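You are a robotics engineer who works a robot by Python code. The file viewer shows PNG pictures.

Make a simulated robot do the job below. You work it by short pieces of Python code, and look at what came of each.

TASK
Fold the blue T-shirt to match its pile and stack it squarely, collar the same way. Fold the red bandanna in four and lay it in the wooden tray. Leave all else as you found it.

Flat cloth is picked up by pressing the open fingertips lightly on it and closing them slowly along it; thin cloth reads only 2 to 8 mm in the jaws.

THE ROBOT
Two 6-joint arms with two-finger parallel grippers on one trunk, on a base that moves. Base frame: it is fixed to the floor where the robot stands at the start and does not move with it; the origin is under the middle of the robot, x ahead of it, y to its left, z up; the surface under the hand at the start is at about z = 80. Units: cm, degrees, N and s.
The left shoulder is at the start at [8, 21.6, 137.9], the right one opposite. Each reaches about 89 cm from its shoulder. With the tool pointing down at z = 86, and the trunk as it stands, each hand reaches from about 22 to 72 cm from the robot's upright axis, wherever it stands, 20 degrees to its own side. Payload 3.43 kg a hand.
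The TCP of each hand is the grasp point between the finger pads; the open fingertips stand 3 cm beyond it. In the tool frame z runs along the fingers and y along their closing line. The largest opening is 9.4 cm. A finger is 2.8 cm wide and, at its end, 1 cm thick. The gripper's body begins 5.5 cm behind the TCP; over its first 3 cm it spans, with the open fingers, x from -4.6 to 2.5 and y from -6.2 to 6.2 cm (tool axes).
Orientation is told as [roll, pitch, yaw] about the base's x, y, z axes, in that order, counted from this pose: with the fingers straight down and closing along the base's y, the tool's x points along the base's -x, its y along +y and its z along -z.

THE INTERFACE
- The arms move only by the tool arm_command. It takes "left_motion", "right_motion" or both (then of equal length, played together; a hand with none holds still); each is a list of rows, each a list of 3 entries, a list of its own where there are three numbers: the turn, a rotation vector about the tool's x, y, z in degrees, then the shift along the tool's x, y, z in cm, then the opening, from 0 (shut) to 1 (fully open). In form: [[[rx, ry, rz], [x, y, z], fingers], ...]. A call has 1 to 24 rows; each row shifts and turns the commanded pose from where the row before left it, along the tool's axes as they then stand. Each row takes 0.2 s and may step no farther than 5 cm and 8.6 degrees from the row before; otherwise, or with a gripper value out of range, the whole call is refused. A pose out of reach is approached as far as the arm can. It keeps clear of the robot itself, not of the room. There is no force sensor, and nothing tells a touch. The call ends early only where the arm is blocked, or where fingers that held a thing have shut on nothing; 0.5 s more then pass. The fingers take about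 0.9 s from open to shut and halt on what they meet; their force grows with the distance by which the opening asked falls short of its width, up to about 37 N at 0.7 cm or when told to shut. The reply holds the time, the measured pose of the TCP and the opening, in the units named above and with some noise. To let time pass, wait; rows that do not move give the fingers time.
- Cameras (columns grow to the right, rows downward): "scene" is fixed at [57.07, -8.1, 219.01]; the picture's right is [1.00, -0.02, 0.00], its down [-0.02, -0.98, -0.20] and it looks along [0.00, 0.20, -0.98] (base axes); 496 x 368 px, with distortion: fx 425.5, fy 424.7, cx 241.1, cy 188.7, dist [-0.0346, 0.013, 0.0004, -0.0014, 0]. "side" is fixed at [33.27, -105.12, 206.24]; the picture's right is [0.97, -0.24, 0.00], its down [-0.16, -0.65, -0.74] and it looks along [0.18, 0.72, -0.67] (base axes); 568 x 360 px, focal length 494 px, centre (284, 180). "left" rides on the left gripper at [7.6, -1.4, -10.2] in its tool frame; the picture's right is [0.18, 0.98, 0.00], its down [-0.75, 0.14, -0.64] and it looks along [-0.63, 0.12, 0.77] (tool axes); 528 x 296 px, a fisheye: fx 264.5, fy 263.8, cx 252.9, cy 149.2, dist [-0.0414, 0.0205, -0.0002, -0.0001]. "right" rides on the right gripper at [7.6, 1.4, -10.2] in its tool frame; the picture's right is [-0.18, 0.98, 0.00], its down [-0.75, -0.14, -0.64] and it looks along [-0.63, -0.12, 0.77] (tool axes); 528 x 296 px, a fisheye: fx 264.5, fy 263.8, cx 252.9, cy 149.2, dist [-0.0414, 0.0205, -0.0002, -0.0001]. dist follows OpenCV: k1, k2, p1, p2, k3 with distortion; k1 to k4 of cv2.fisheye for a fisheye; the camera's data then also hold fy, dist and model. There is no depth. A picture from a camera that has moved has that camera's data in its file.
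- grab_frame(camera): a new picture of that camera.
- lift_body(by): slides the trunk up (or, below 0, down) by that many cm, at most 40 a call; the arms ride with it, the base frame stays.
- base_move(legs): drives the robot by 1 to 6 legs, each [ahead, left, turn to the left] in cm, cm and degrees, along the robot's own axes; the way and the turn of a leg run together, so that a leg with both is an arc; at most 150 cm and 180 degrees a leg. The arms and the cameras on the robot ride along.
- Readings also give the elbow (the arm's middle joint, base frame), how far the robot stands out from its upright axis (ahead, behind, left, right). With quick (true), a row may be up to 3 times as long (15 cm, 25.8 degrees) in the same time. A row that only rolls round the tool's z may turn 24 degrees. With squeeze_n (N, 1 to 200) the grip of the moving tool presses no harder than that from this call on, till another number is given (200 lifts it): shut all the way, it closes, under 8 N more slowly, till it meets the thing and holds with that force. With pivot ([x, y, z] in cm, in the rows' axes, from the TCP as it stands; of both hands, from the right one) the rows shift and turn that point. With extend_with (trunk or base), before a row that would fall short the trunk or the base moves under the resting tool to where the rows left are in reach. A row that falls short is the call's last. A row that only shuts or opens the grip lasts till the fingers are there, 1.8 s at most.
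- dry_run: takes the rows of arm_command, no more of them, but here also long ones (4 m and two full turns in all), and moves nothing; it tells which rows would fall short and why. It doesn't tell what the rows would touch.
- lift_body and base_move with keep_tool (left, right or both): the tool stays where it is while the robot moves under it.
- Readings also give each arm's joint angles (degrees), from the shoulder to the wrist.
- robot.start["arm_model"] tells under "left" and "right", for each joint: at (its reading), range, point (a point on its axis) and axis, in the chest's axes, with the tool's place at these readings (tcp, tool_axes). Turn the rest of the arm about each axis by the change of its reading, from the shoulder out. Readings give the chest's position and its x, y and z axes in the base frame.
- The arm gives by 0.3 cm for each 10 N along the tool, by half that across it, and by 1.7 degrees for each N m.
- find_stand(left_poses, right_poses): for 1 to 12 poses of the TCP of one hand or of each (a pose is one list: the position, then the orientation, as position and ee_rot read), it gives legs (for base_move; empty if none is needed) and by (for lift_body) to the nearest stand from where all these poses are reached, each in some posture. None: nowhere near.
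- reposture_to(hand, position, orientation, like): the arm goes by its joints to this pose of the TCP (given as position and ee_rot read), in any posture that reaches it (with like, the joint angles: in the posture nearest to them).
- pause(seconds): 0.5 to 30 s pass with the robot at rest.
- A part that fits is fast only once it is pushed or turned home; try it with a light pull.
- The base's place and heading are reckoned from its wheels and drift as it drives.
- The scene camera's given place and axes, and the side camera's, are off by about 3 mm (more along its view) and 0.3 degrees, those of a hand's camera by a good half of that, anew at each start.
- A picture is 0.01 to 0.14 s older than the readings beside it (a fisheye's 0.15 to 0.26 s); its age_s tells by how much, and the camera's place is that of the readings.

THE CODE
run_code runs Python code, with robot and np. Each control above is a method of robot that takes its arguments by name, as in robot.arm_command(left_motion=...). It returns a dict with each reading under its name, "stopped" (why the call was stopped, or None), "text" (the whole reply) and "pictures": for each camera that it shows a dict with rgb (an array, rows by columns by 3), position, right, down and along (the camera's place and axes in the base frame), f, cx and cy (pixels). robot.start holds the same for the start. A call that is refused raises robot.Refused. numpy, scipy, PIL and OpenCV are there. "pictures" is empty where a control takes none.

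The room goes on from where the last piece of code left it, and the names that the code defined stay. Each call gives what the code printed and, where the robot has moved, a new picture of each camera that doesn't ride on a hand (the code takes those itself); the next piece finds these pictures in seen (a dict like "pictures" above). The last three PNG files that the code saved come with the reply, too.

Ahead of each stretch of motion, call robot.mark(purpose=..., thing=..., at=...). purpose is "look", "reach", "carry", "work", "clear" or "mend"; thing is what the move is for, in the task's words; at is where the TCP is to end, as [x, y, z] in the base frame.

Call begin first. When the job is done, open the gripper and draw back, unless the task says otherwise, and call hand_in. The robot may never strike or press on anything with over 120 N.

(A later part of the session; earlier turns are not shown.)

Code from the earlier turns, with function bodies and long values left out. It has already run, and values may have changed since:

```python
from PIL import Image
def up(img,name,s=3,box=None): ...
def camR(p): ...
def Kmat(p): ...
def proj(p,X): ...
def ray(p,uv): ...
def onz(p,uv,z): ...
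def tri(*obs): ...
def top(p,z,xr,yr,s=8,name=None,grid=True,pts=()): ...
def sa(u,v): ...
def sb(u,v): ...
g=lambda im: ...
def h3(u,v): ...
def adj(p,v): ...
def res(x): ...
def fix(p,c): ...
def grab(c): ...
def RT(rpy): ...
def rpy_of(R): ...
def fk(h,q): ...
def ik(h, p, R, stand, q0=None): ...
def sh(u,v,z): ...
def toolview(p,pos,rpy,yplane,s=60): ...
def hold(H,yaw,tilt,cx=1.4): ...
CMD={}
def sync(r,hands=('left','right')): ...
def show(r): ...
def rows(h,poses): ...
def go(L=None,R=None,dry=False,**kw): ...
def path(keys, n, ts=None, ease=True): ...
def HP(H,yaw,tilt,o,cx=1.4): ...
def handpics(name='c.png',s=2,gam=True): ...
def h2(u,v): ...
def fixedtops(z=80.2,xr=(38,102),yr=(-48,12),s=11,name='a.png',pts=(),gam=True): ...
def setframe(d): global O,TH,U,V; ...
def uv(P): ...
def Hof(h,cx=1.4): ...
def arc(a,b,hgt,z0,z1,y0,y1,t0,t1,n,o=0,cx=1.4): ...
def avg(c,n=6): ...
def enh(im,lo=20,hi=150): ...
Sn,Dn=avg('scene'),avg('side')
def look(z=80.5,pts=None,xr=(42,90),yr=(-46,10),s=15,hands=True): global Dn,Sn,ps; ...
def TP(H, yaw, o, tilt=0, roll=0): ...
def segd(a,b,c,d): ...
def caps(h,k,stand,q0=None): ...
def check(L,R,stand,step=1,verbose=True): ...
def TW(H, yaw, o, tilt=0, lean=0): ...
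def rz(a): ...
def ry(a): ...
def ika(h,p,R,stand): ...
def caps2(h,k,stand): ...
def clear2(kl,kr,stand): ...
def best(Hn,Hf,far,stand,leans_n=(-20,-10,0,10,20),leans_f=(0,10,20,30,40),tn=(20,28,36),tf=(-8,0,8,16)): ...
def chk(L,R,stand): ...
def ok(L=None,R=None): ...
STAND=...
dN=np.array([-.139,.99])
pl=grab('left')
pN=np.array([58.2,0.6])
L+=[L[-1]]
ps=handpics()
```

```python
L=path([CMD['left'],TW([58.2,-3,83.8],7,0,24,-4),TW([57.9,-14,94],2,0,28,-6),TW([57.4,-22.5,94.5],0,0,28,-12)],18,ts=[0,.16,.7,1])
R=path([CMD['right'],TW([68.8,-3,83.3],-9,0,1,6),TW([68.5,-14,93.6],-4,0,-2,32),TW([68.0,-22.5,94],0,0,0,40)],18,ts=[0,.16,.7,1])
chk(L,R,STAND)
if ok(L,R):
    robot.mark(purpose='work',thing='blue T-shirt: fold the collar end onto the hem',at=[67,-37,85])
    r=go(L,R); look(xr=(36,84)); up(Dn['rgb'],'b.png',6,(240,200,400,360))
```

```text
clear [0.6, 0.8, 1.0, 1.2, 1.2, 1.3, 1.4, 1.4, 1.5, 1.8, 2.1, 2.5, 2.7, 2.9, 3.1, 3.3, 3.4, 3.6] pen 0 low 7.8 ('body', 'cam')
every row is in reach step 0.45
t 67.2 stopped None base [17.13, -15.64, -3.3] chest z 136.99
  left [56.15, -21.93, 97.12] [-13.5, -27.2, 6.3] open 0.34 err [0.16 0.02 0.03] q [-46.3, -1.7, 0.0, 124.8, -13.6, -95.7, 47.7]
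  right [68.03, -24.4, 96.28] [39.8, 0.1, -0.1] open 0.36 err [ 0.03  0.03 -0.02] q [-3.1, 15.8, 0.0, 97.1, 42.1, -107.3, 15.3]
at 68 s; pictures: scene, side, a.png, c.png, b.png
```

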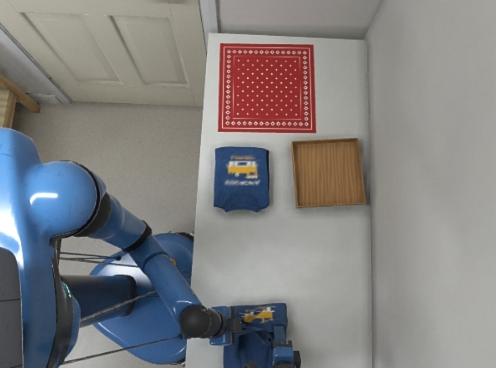

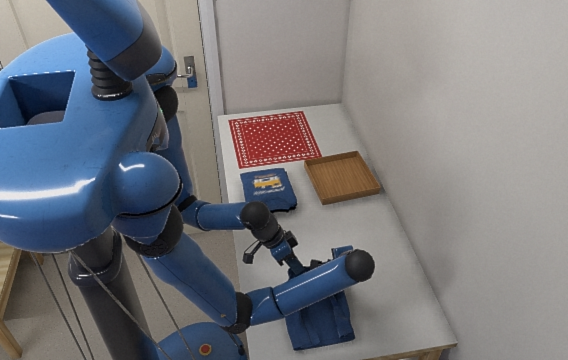

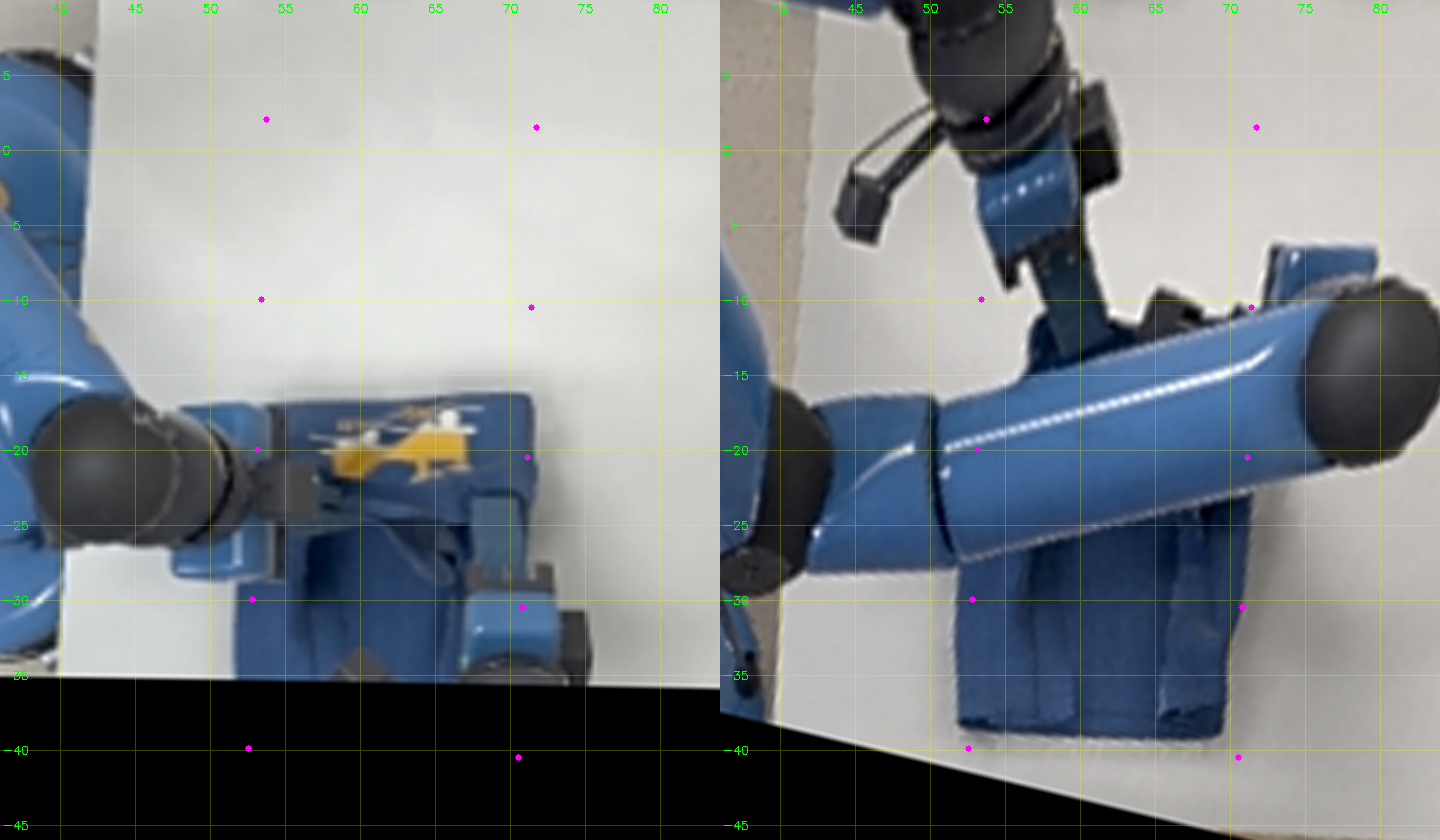

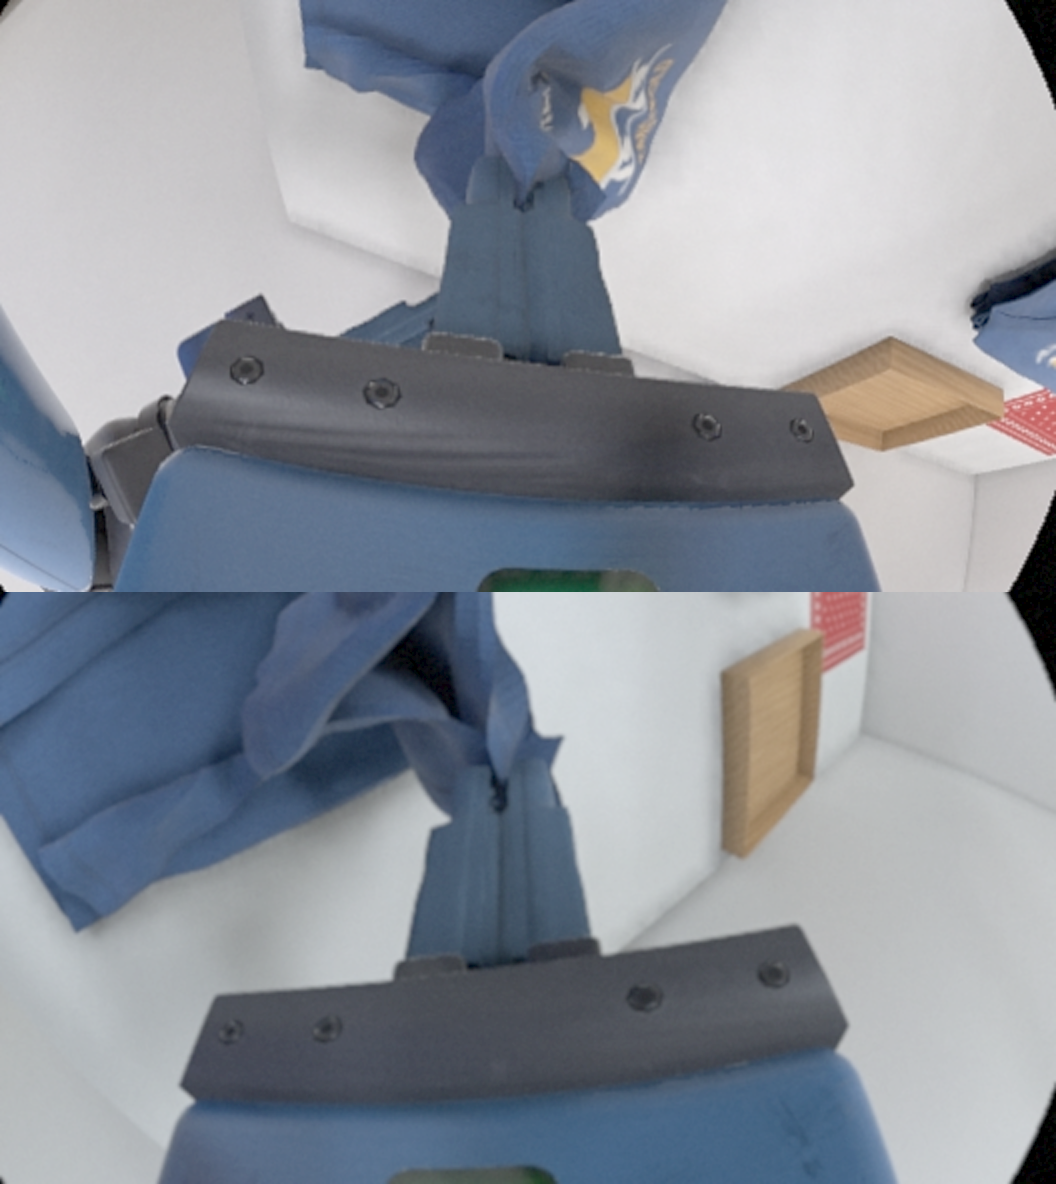

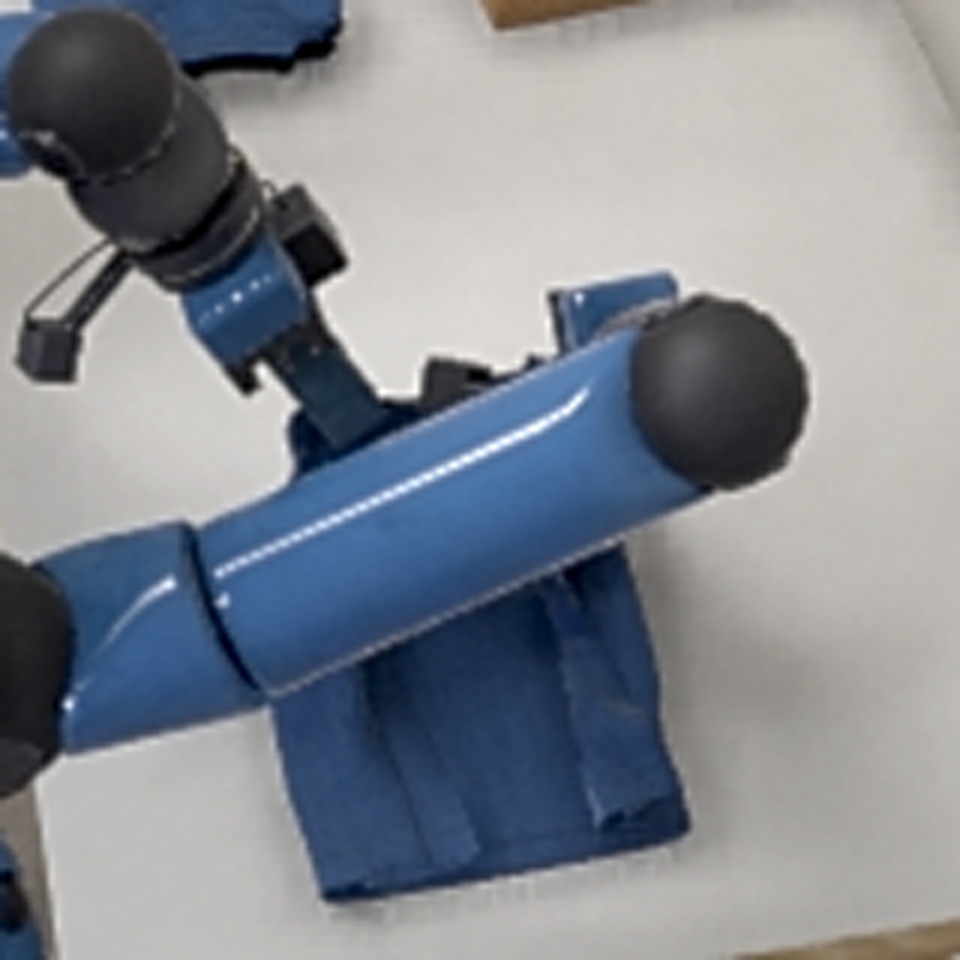

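```python
L=path([CMD['left'],TW([56.9,-30,89.5],-2,0,25,-16),TW([56.3,-35.0,83.8],-4,0,21,-19)],12,ts=[0,.52,1])
R=path([CMD['right'],TW([67.5,-30.7,89],-2,0,0,41),TW([66.9,-36.3,83.3],-4,0,0,42)],12,ts=[0,.52,1])
chk(L,R,STAND)
if ok(L,R):
    r=go(L,R); look(z=81,xr=(42,82),yr=(-48,-6),s=18,pts=[])
```

```text
clear [3.7, 3.8, 3.9, 4.1, 4.3, 4.4, 4.5, 4.4, 4.4, 4.5, 4.6, 4.7] pen 0 low 5.4 ('body', 'cam')
every row is in reach step 0.38
t 70.7 stopped None base [17.13, -15.63, -3.3] chest z 136.99
  left [55.38, -33.97, 86.43] [-20.2, -21.2, 3.5] open 0.34 err [0.15 0.05 0.01] q [-53.4, 6.2, 0.0, 95.8, -7.2, -74.0, 56.4]
  right [66.98, -38.3, 85.59] [41.5, 2.5, -2.8] open 0.36 err [0.08 0.01 0.06] q [15.4, 15.9, 0.0, 76.8, 40.5, -104.1, -8.5]
at 71 s; pictures: scene, side, a.png, c.png
```

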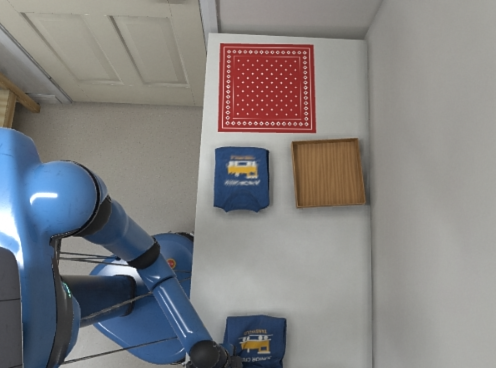

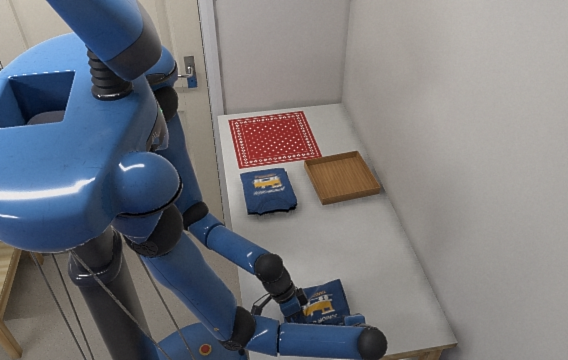

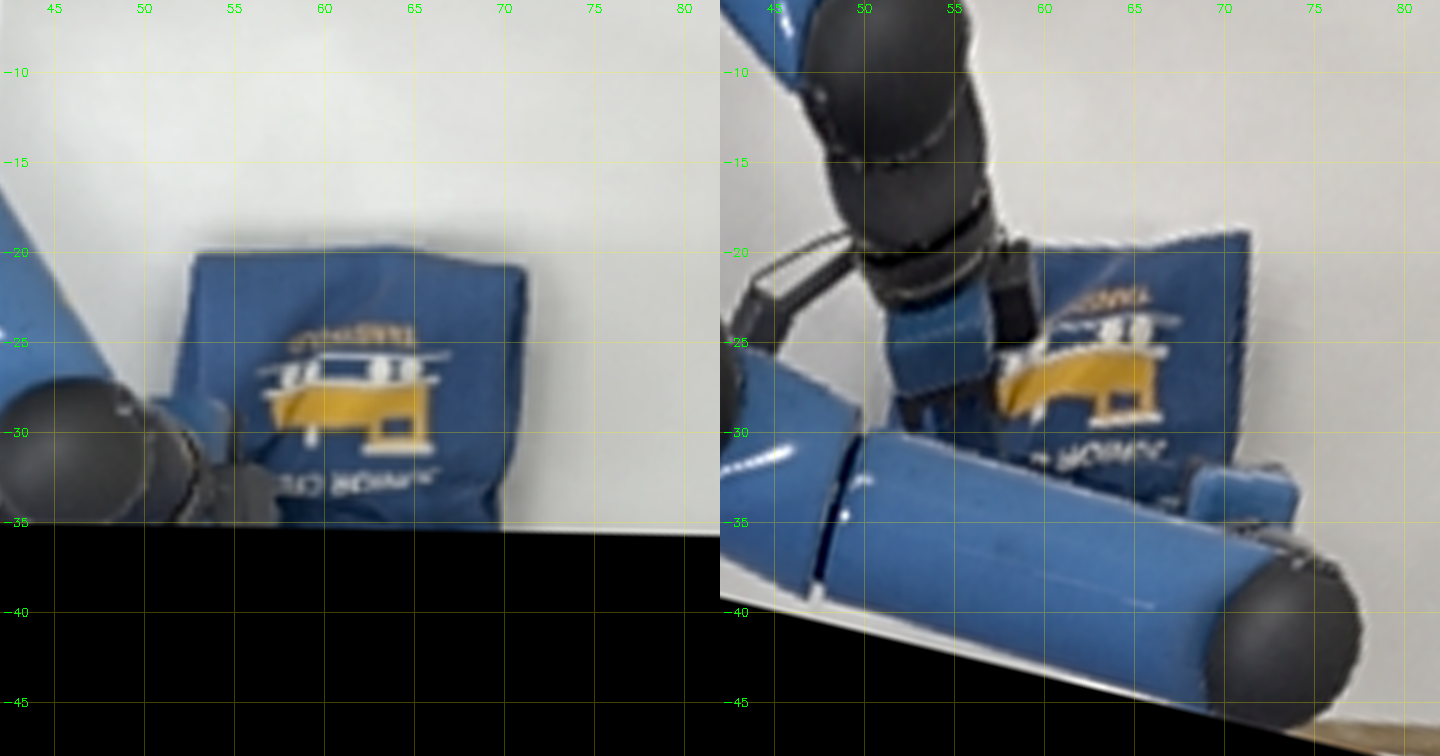

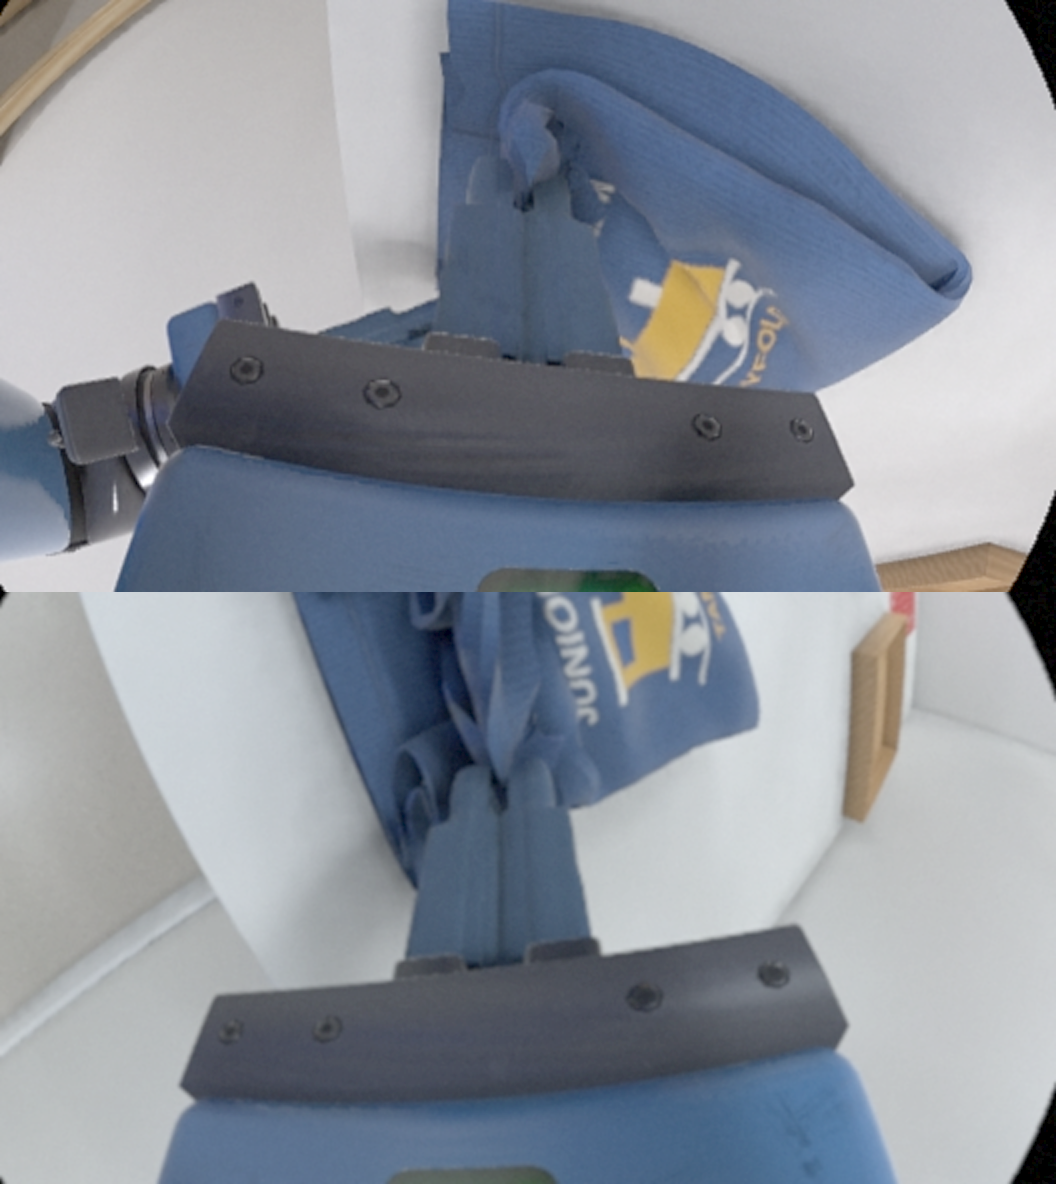

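```python
L=path([CMD['left'],TW([54.7,-35.6,82.6],-4,0,21,-12)],4); R=path([CMD['right'],TW([66.9,-37.2,82.3],-4,0,0,42)],4)
L+=path([L[-1],TW([54.7,-37.3,83.3],-4,4,21,-12),TW([54.7,-37.5,86],-4,4,23,-12),TW([54.5,-34,90],-2,4,26,-12)],12,ts=[0,.42,.67,1],ease=False)
R+=path([R[-1],TW([66.9,-39.6,83.9],-4,4,0,42),TW([67,-41,86.5],-4,4,0,41),TW([67.5,-41,90],-2,4,0,36)],12,ts=[0,.42,.67,1],ease=False)
chk(L,R,STAND)
if ok(L,R):
    robot.mark(purpose='clear',thing='blue T-shirt: let go of the shoulders',at=R[-1][0].round(1).tolist())
    r=go(L,R); look(z=81,xr=(42,82),yr=(-48,-6),s=18,pts=[])
```

```text
clear [4.4, 3.9, 3.5, 3.2, 3.1, 2.9, 2.9, 2.8, 2.9, 2.8, 2.6, 2.3, 2.1, 2.3, 2.9, 3.6] pen 3.3 low 4.4 ('body', 'fore0')
left hand would fall short: row 4, 5, 6, 7, 8, 10, 11, 12, 13 (row 4: the arm would meet the robot's body; short by 0.3 cm and 1.0 degrees; no clear posture reaches the last pose from here; it does with the base -10.0 cm ahead and 0.0 to the left; it does with the tool turned by [-13.0, -1.0, -7.0] degrees about the base axes; with extend_with the robot looks for a place from which the rows are in reach) step 0.34
at 71 s; pictures: scene, side
```

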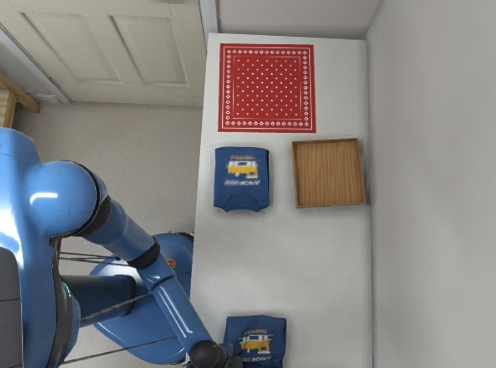

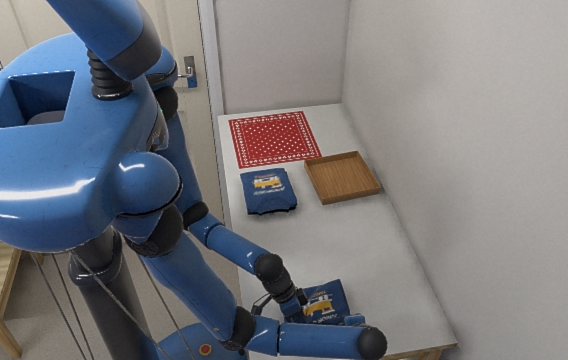

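```python
L=path([CMD['left'],TW([54.8,-35.6,82.7],-4,0,15,-21)],4); R=path([CMD['right'],TW([66.9,-37.2,82.3],-4,0,0,42)],4)
L+=path([L[-1],TW([54.8,-37.2,83.6],-4,4,14,-24),TW([55,-37.2,86],-4,4,14,-25),TW([55,-33,90],-2,4,18,-20)],12,ts=[0,.42,.67,1],ease=False)
R+=path([R[-1],TW([66.9,-39.6,83.9],-4,4,0,42),TW([67,-41,86.5],-4,4,3,41),TW([67.5,-41,90],-2,4,8,38)],12,ts=[0,.42,.67,1],ease=False)
chk(L,R,STAND)
if ok(L,R):
    robot.mark(purpose='clear',thing='blue T-shirt: let go of the shoulders',at=R[-1][0].round(1).tolist())
    r=go(L,R); look(z=81,xr=(42,82),yr=(-48,-6),s=18,pts=[])
```

```text
clear [4.7, 4.8, 4.9, 4.9, 4.9, 4.8, 4.8, 4.9, 5.1, 5.3, 5.5, 5.6, 5.5, 5.8, 6.2, 6.8] pen 0 low 4.4 ('body', 'fore0')
every row is in reach step 0.37
t 74.6 stopped None base [17.13, -15.63, -3.4] chest z 136.99
  left [54.17, -31.9, 92.7] [-21.0, -17.8, 4.7] open 4.0 err [0.1  0.09 0.03] q [-51.8, 5.2, 0.0, 109.0, -3.6, -87.3, 55.5]
  right [67.18, -42.76, 92.43] [38.0, -5.1, -6.1] open 3.95 err [0.1  0.06 0.08] q [20.5, 14.6, 0.0, 92.2, 40.4, -109.9, -6.1]
at 75 s; pictures: scene, side, a.png, c.png
```

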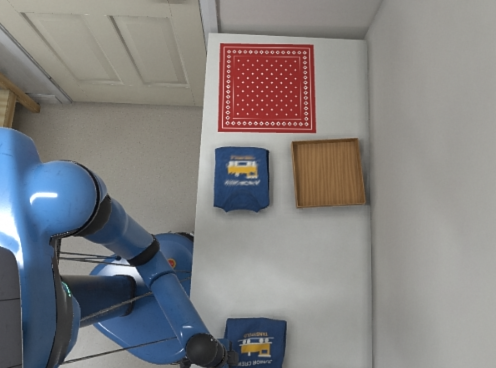

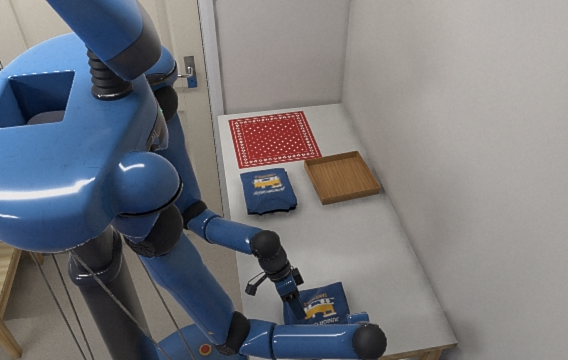

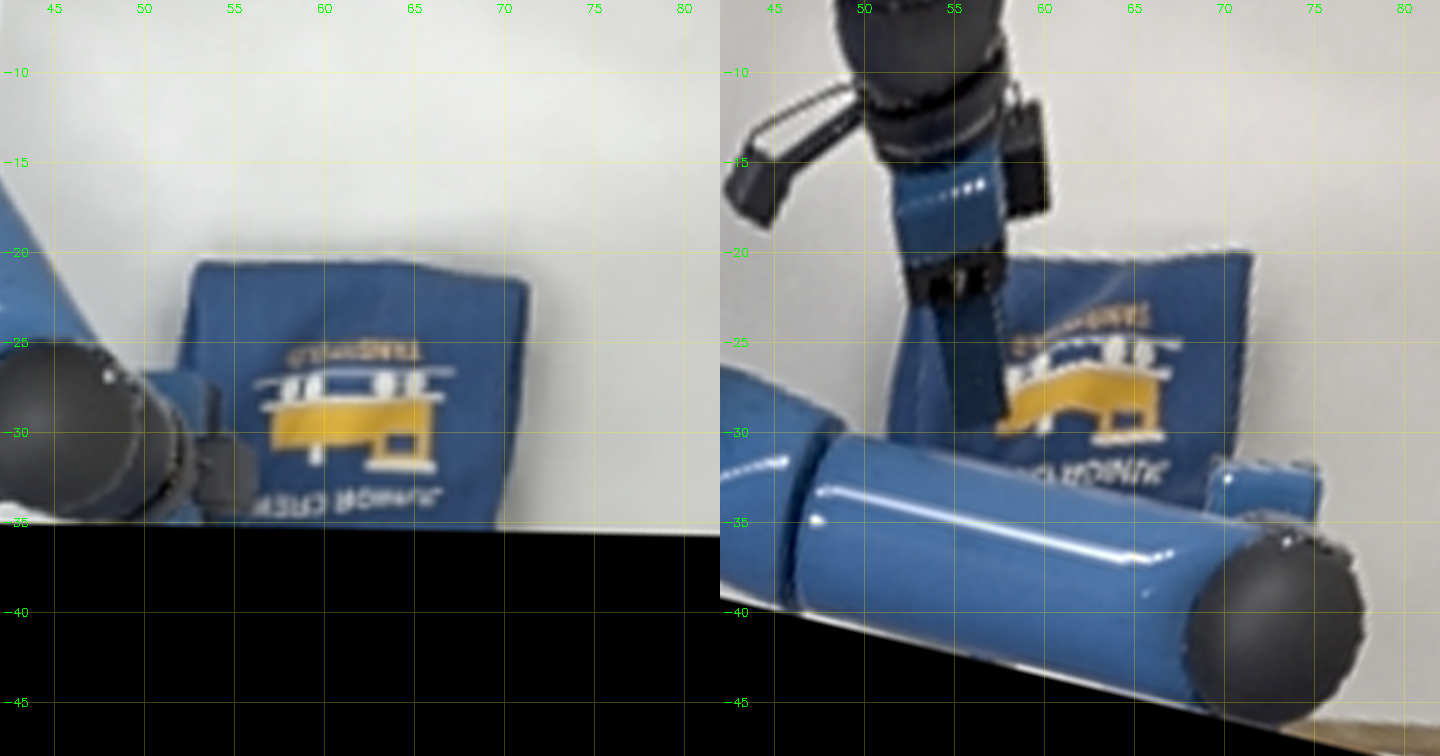

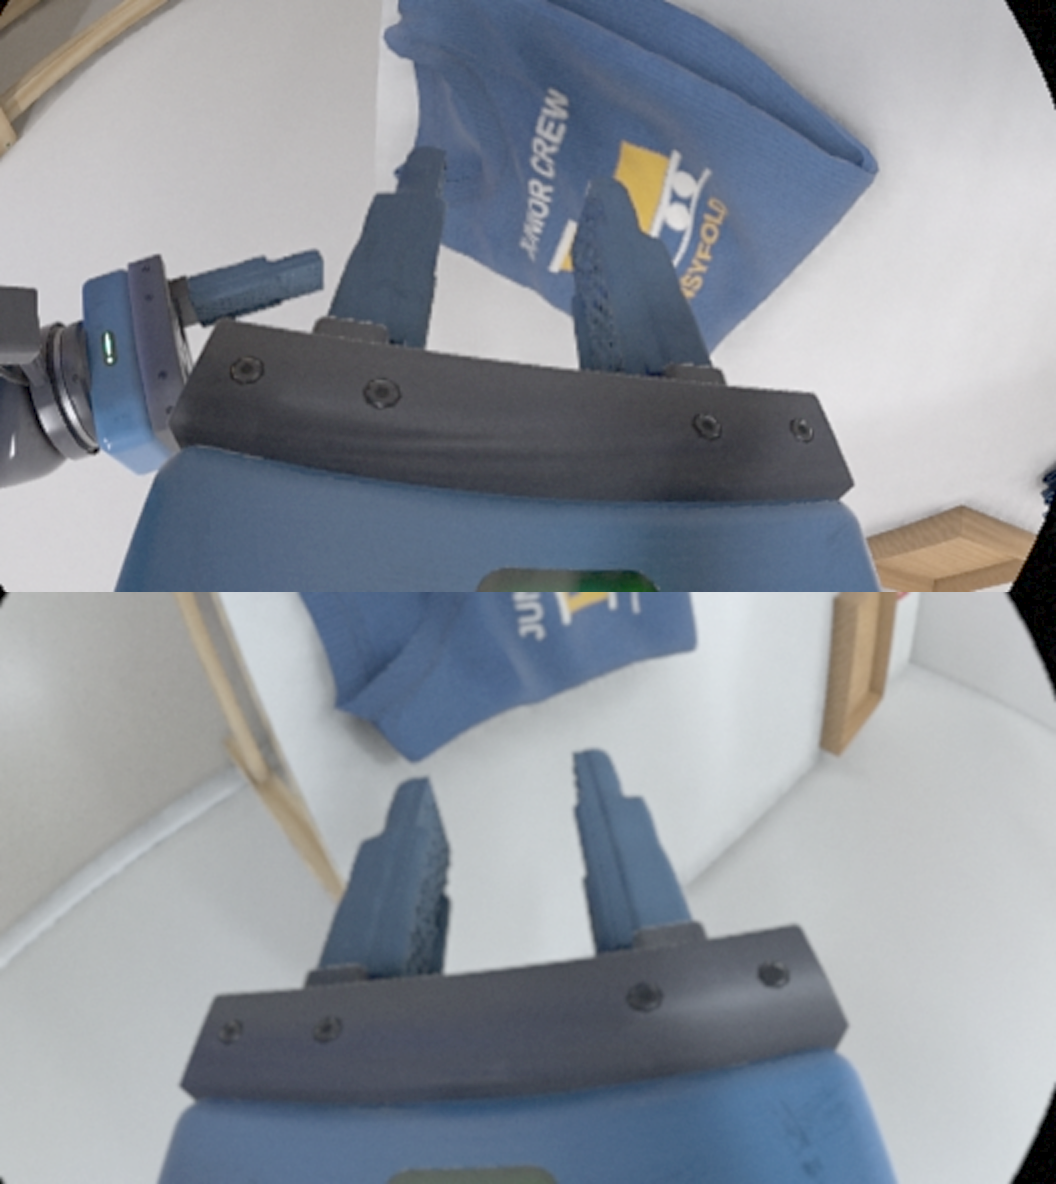

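```python
a=top(ps['left'],81,(48,76),(-48,-16),22); b=top(Sn,81,(48,76),(-48,-16),22); Image.fromarray(np.hstack([g(a),b])).save('b.png')
for st,yy,xn,xf in[(STAND,-23.5,56.4,68.7),((17,38,-3.1,137),32,52.3,64.6),((17,41,-3.1,137),32,52.3,64.6),((20,41,-3.1,137),32,52.3,64.6),((20,41,-3.1,137),22,52.3,64.6)]:
    for tn,tf,z in((24,0,81),(24,0,83),(30,5,98)):
        c=clear2(TW([xf,yy,z],0,0,tf),TW([xn,yy,z+.5],0,0,tn),st); print(st,yy,tn,z,round(c[0],1),round(c[1],1),c[3],[round(c[i][k]) for i in(4,5) for k in('q1','q6','D')])
```

```text
(17.14, -15.64, -3.1, 136.99) -23.5 24 81 2.7 0 ('cam', 'body') [-31, 94, 61, -35, 80, 43]
(17.14, -15.64, -3.1, 136.99) -23.5 24 83 2.7 0 ('cam', 'body') [-31, 97, 60, -35, 83, 42]
(17.14, -15.64, -3.1, 136.99) -23.5 30 98 -1.6 6.8 ('fore', 'body') [-33, 119, 52, -37, 105, 31]
(17, 38, -3.1, 137) 32 24 81 2.7 0 ('cam', 'body') [-32, 98, 57, -43, 81, 42]
(17, 38, -3.1, 137) 32 24 83 2.7 0 ('cam', 'body') [-32, 101, 56, -43, 85, 41]
(17, 38, -3.1, 137) 32 30 98 -1.9 10.9 ('fore', 'body') [-34, 123, 48, -47, 107, 29]
(17, 41, -3.1, 137) 32 24 81 2.7 0 ('cam', 'body') [-35, 96, 59, -37, 79, 41]
(17, 41, -3.1, 137) 32 24 83 2.7 0 ('cam', 'body') [-35, 100, 58, -37, 83, 39]
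(17, 41, -3.1, 137) 32 30 98 -1.0 11.3 ('fore', 'body') [-36, 121, 50, -41, 105, 28]
(20, 41, -3.1, 137) 32 24 81 2.7 0 ('cam', 'body') [-37, 98, 57, -42, 79, 40]
(20, 41, -3.1, 137) 32 24 83 2.7 0 ('cam', 'body') [-37, 102, 56, -42, 82, 38]
(20, 41, -3.1, 137) 32 30 98 -0.6 16.6 ('fore', 'body') [-39, 124, 48, -46, 106, 26]
(20, 41, -3.1, 137) 22 24 81 2.7 0 ('cam', 'body') [-45, 91, 63, -14, 71, 38]
(20, 41, -3.1, 137) 22 24 83 2.7 0 ('cam', 'body') [-45, 95, 62, -14, 74, 36]
(20, 41, -3.1, 137) 22 30 98 2.2 15.7 ('fore', 'body') [-47, 117, 54, -15, 96, 23]
at 75 s; pictures: b.png
```

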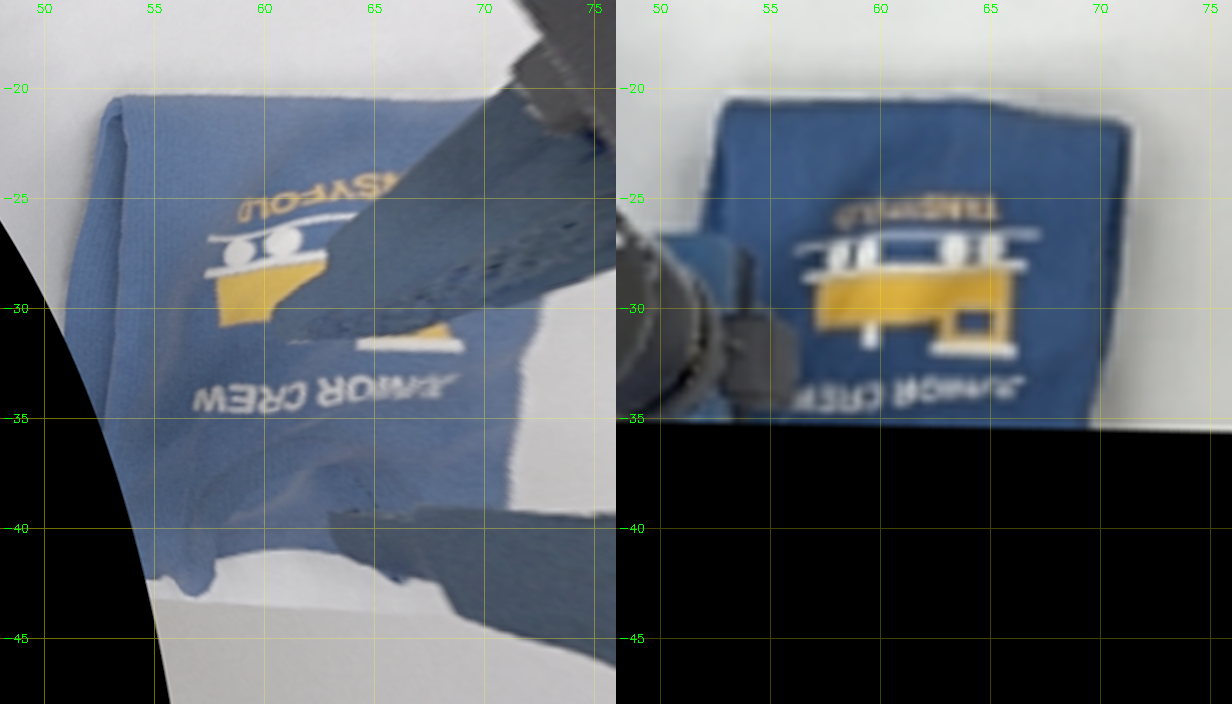

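```python
pF=np.array([68.8,-24.4]); pN=np.array([56.3,-23.6])
L=path([CMD['left'],TW([60,-25,90.5],-3,4,12,-16),TW([67.5,-23,88],-3.4,4,2,-5),TW([*pF,84.2],-3.4,4,0,0)],16,ts=[0,.33,.7,1])
R=path([CMD['right'],TW([61,-41.5,90.5],-3,4,14,28),TW([56.5,-33,88.5],-3.4,4,20,12),TW([*pN,84.6],-3.4,4,20,0)],16,ts=[0,.35,.7,1])
chk(L,R,STAND)
if ok(L,R):
    robot.mark(purpose='reach',thing='folded blue T-shirt: both corners of the fold',at=[*pF.tolist(),83.6])
    r=go(L,R); look(z=81,xr=(42,82),yr=(-48,-6),s=18,pts=[pF,pN])
    a=top(ps['right'],81,(50,74),(-34,-14),28,pts=[pN]); b=top(ps['left'],81,(54,78),(-34,-14),28,pts=[pF]); Image.fromarray(g(np.hstack([a,b]))).save('b.png')
```

```text
clear [8.2, 10.0, 10.9, 10.9, 11.0, 10.9, 10.0, 8.8, 8.1, 5.7, 3.7, 2.1, 1.4, 1.6, 1.9, 1.4] pen 0 low 11.5 ('cam', 'body')
every row is in reach step 0.6
t 78.3 stopped None base [17.13, -15.63, -3.4] chest z 136.99
  left [68.98, -24.34, 87.19] [0.0, -0.2, -3.2] open 4.0 err [ 0.18  0.06 -0.01] q [-31.9, 27.8, 0.0, 70.7, -0.1, -98.4, 31.8]
  right [55.39, -23.6, 87.43] [-0.1, -19.9, -3.3] open 3.95 err [ 0.11 -0.06  0.01] q [-33.4, -10.6, 0.0, 118.1, -10.9, -90.8, 31.9]
at 78 s; pictures: scene, side, a.png, c.png, b.png
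```

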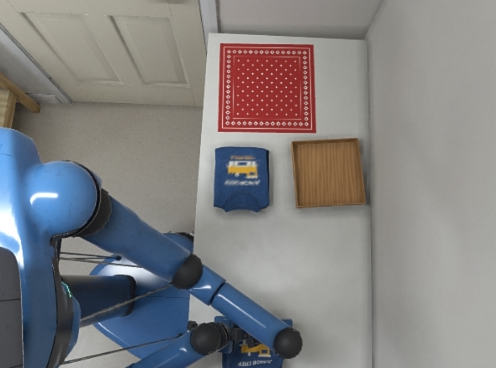

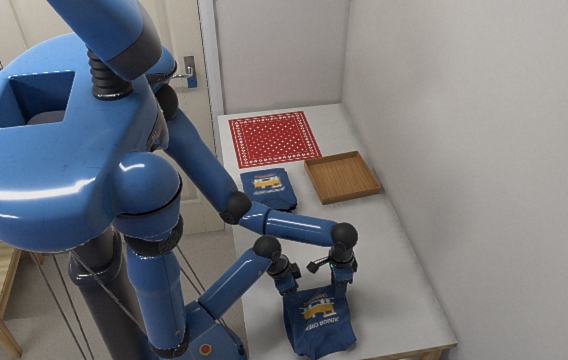

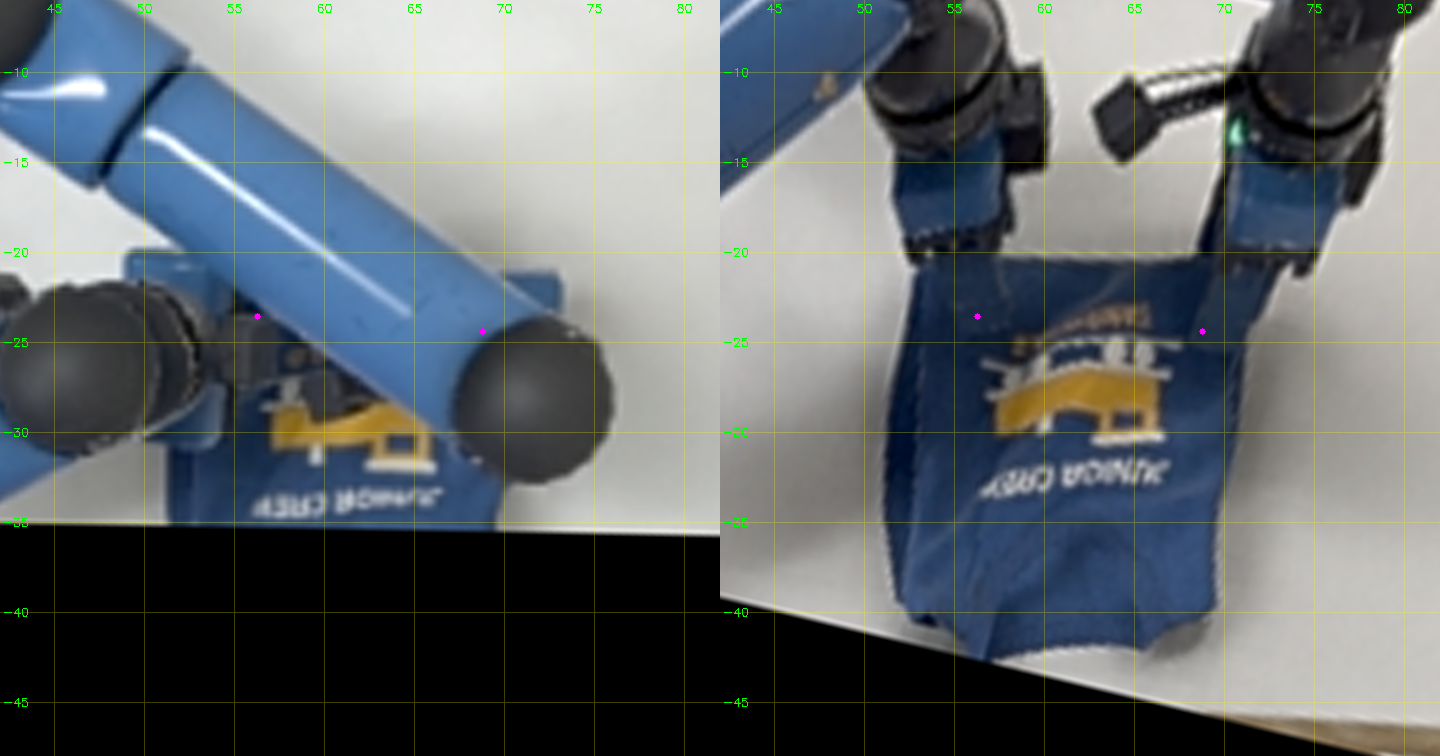

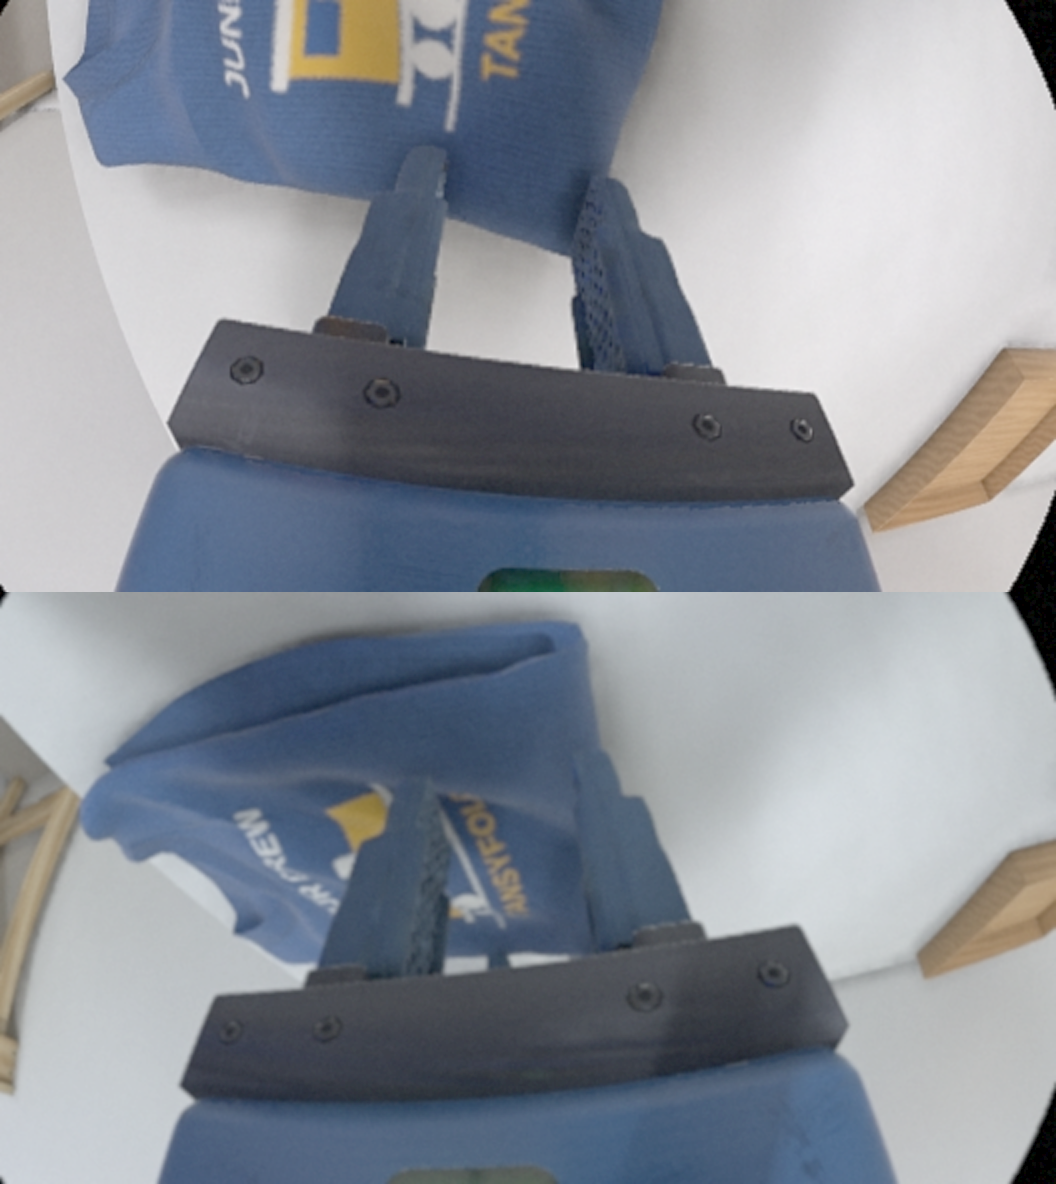

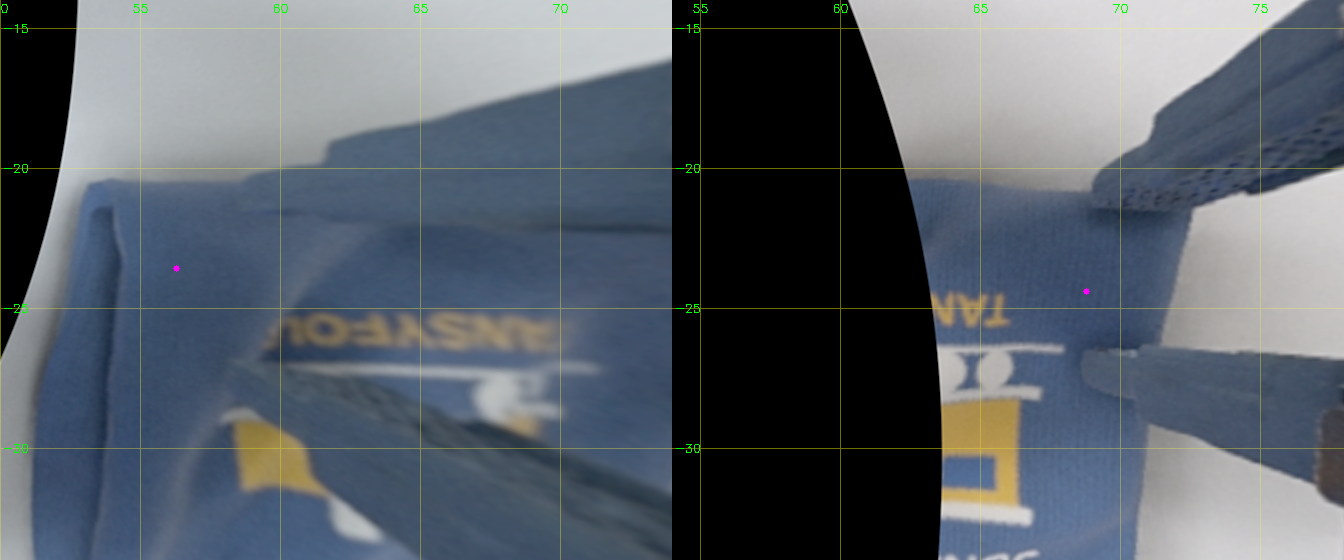

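```python
pF=np.array([68.7,-24.3]); pN=np.array([56.2,-23.6]); dV=np.array([.06,.998])
L=path([CMD['left'],TW([*pF,80.55],-3.4,4,0)],5); R=path([CMD['right'],TW([*pN,81.0],-3.4,4,20)],5)
L+=path([L[-1],TW([*(pF-.9*dV),80.55],-3.4,0,0)],10,ease=False); R+=path([R[-1],TW([*(pN-.9*dV),81.0],-3.4,0,20)],10,ease=False)
L+=[L[-1]]; R+=[R[-1]]
chk(L,R,STAND)
if ok(L,R):
    r=go(L,R); look(z=81,xr=(42,82),yr=(-48,-6),s=18,pts=[])
```

```text
clear [1.5, 1.6, 1.6, 1.6, 1.6, 1.7, 1.7, 1.7, 1.7, 1.8, 1.8, 1.8, 1.9, 1.9, 1.9, 1.9] pen 0 low 7.8 ('fore', 'wrist')
every row is in reach step 0.19
t 83.9 stopped stopped in row 13 (left hand): the held thing left the tool; the commanded pose is now the measured one base [17.13, -15.64, -3.4] chest z 136.98
  left [68.88, -25.0, 84.03] [-0.2, -0.2, -3.2] open 1.53 err [0.23 0.2  0.48] q [-32.5, 28.5, 0.0, 63.9, 0.1, -92.1, 32.3]
  right [55.23, -24.14, 84.23] [0.1, -20.3, -3.2] open 0.83 err [0.11 0.3  0.41] q [-32.6, -12.1, 0.0, 113.5, -10.8, -84.2, 32.2]
t: 83.9
left_position: [68.88, -25.0, 84.03]
left_ee_rot: [-0.2, -0.2, -3.2]
left_opening: 1.53
left_joint angles: [-32.5, 28.5, 0.0, 63.9, 0.1, -92.1, 32.3]
left_elbow: [42.9, -6.41, 106.9]
right_position: [55.23, -24.14, 84.23]
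right_ee_rot: [0.1, -20.3, -3.2]
right_opening: 0.83
right_joint angles: [-32.6, -12.1, 0.0, 113.5, -10.8, -84.2, 32.2]
right_elbow: [20.4, -39.5, 100.8]
left joints allow a turn about the tool's z of: [200.0, -140.0]
right joints allow a turn about the tool's z of: [140.0, -200.0]
trunk travel left (down, up): [-70.2, 13.8]
robot x, y, heading: [17.13, -15.64, -3.4]
stands out: [58.0, 39.0, 37.0, 37.0]
chest position: [17.0, -15.56, 136.98]
chest axes: [[0.9986, -0.0534, 0.0004], [0.0534, 0.9986, 0.0], [-0.0004, 0.0, 1.0]]
stopped in row 13 (left hand): the held thing left the tool; the commanded pose is now the measured one
at 84 s; pictures: scene, side, a.png, c.png
```

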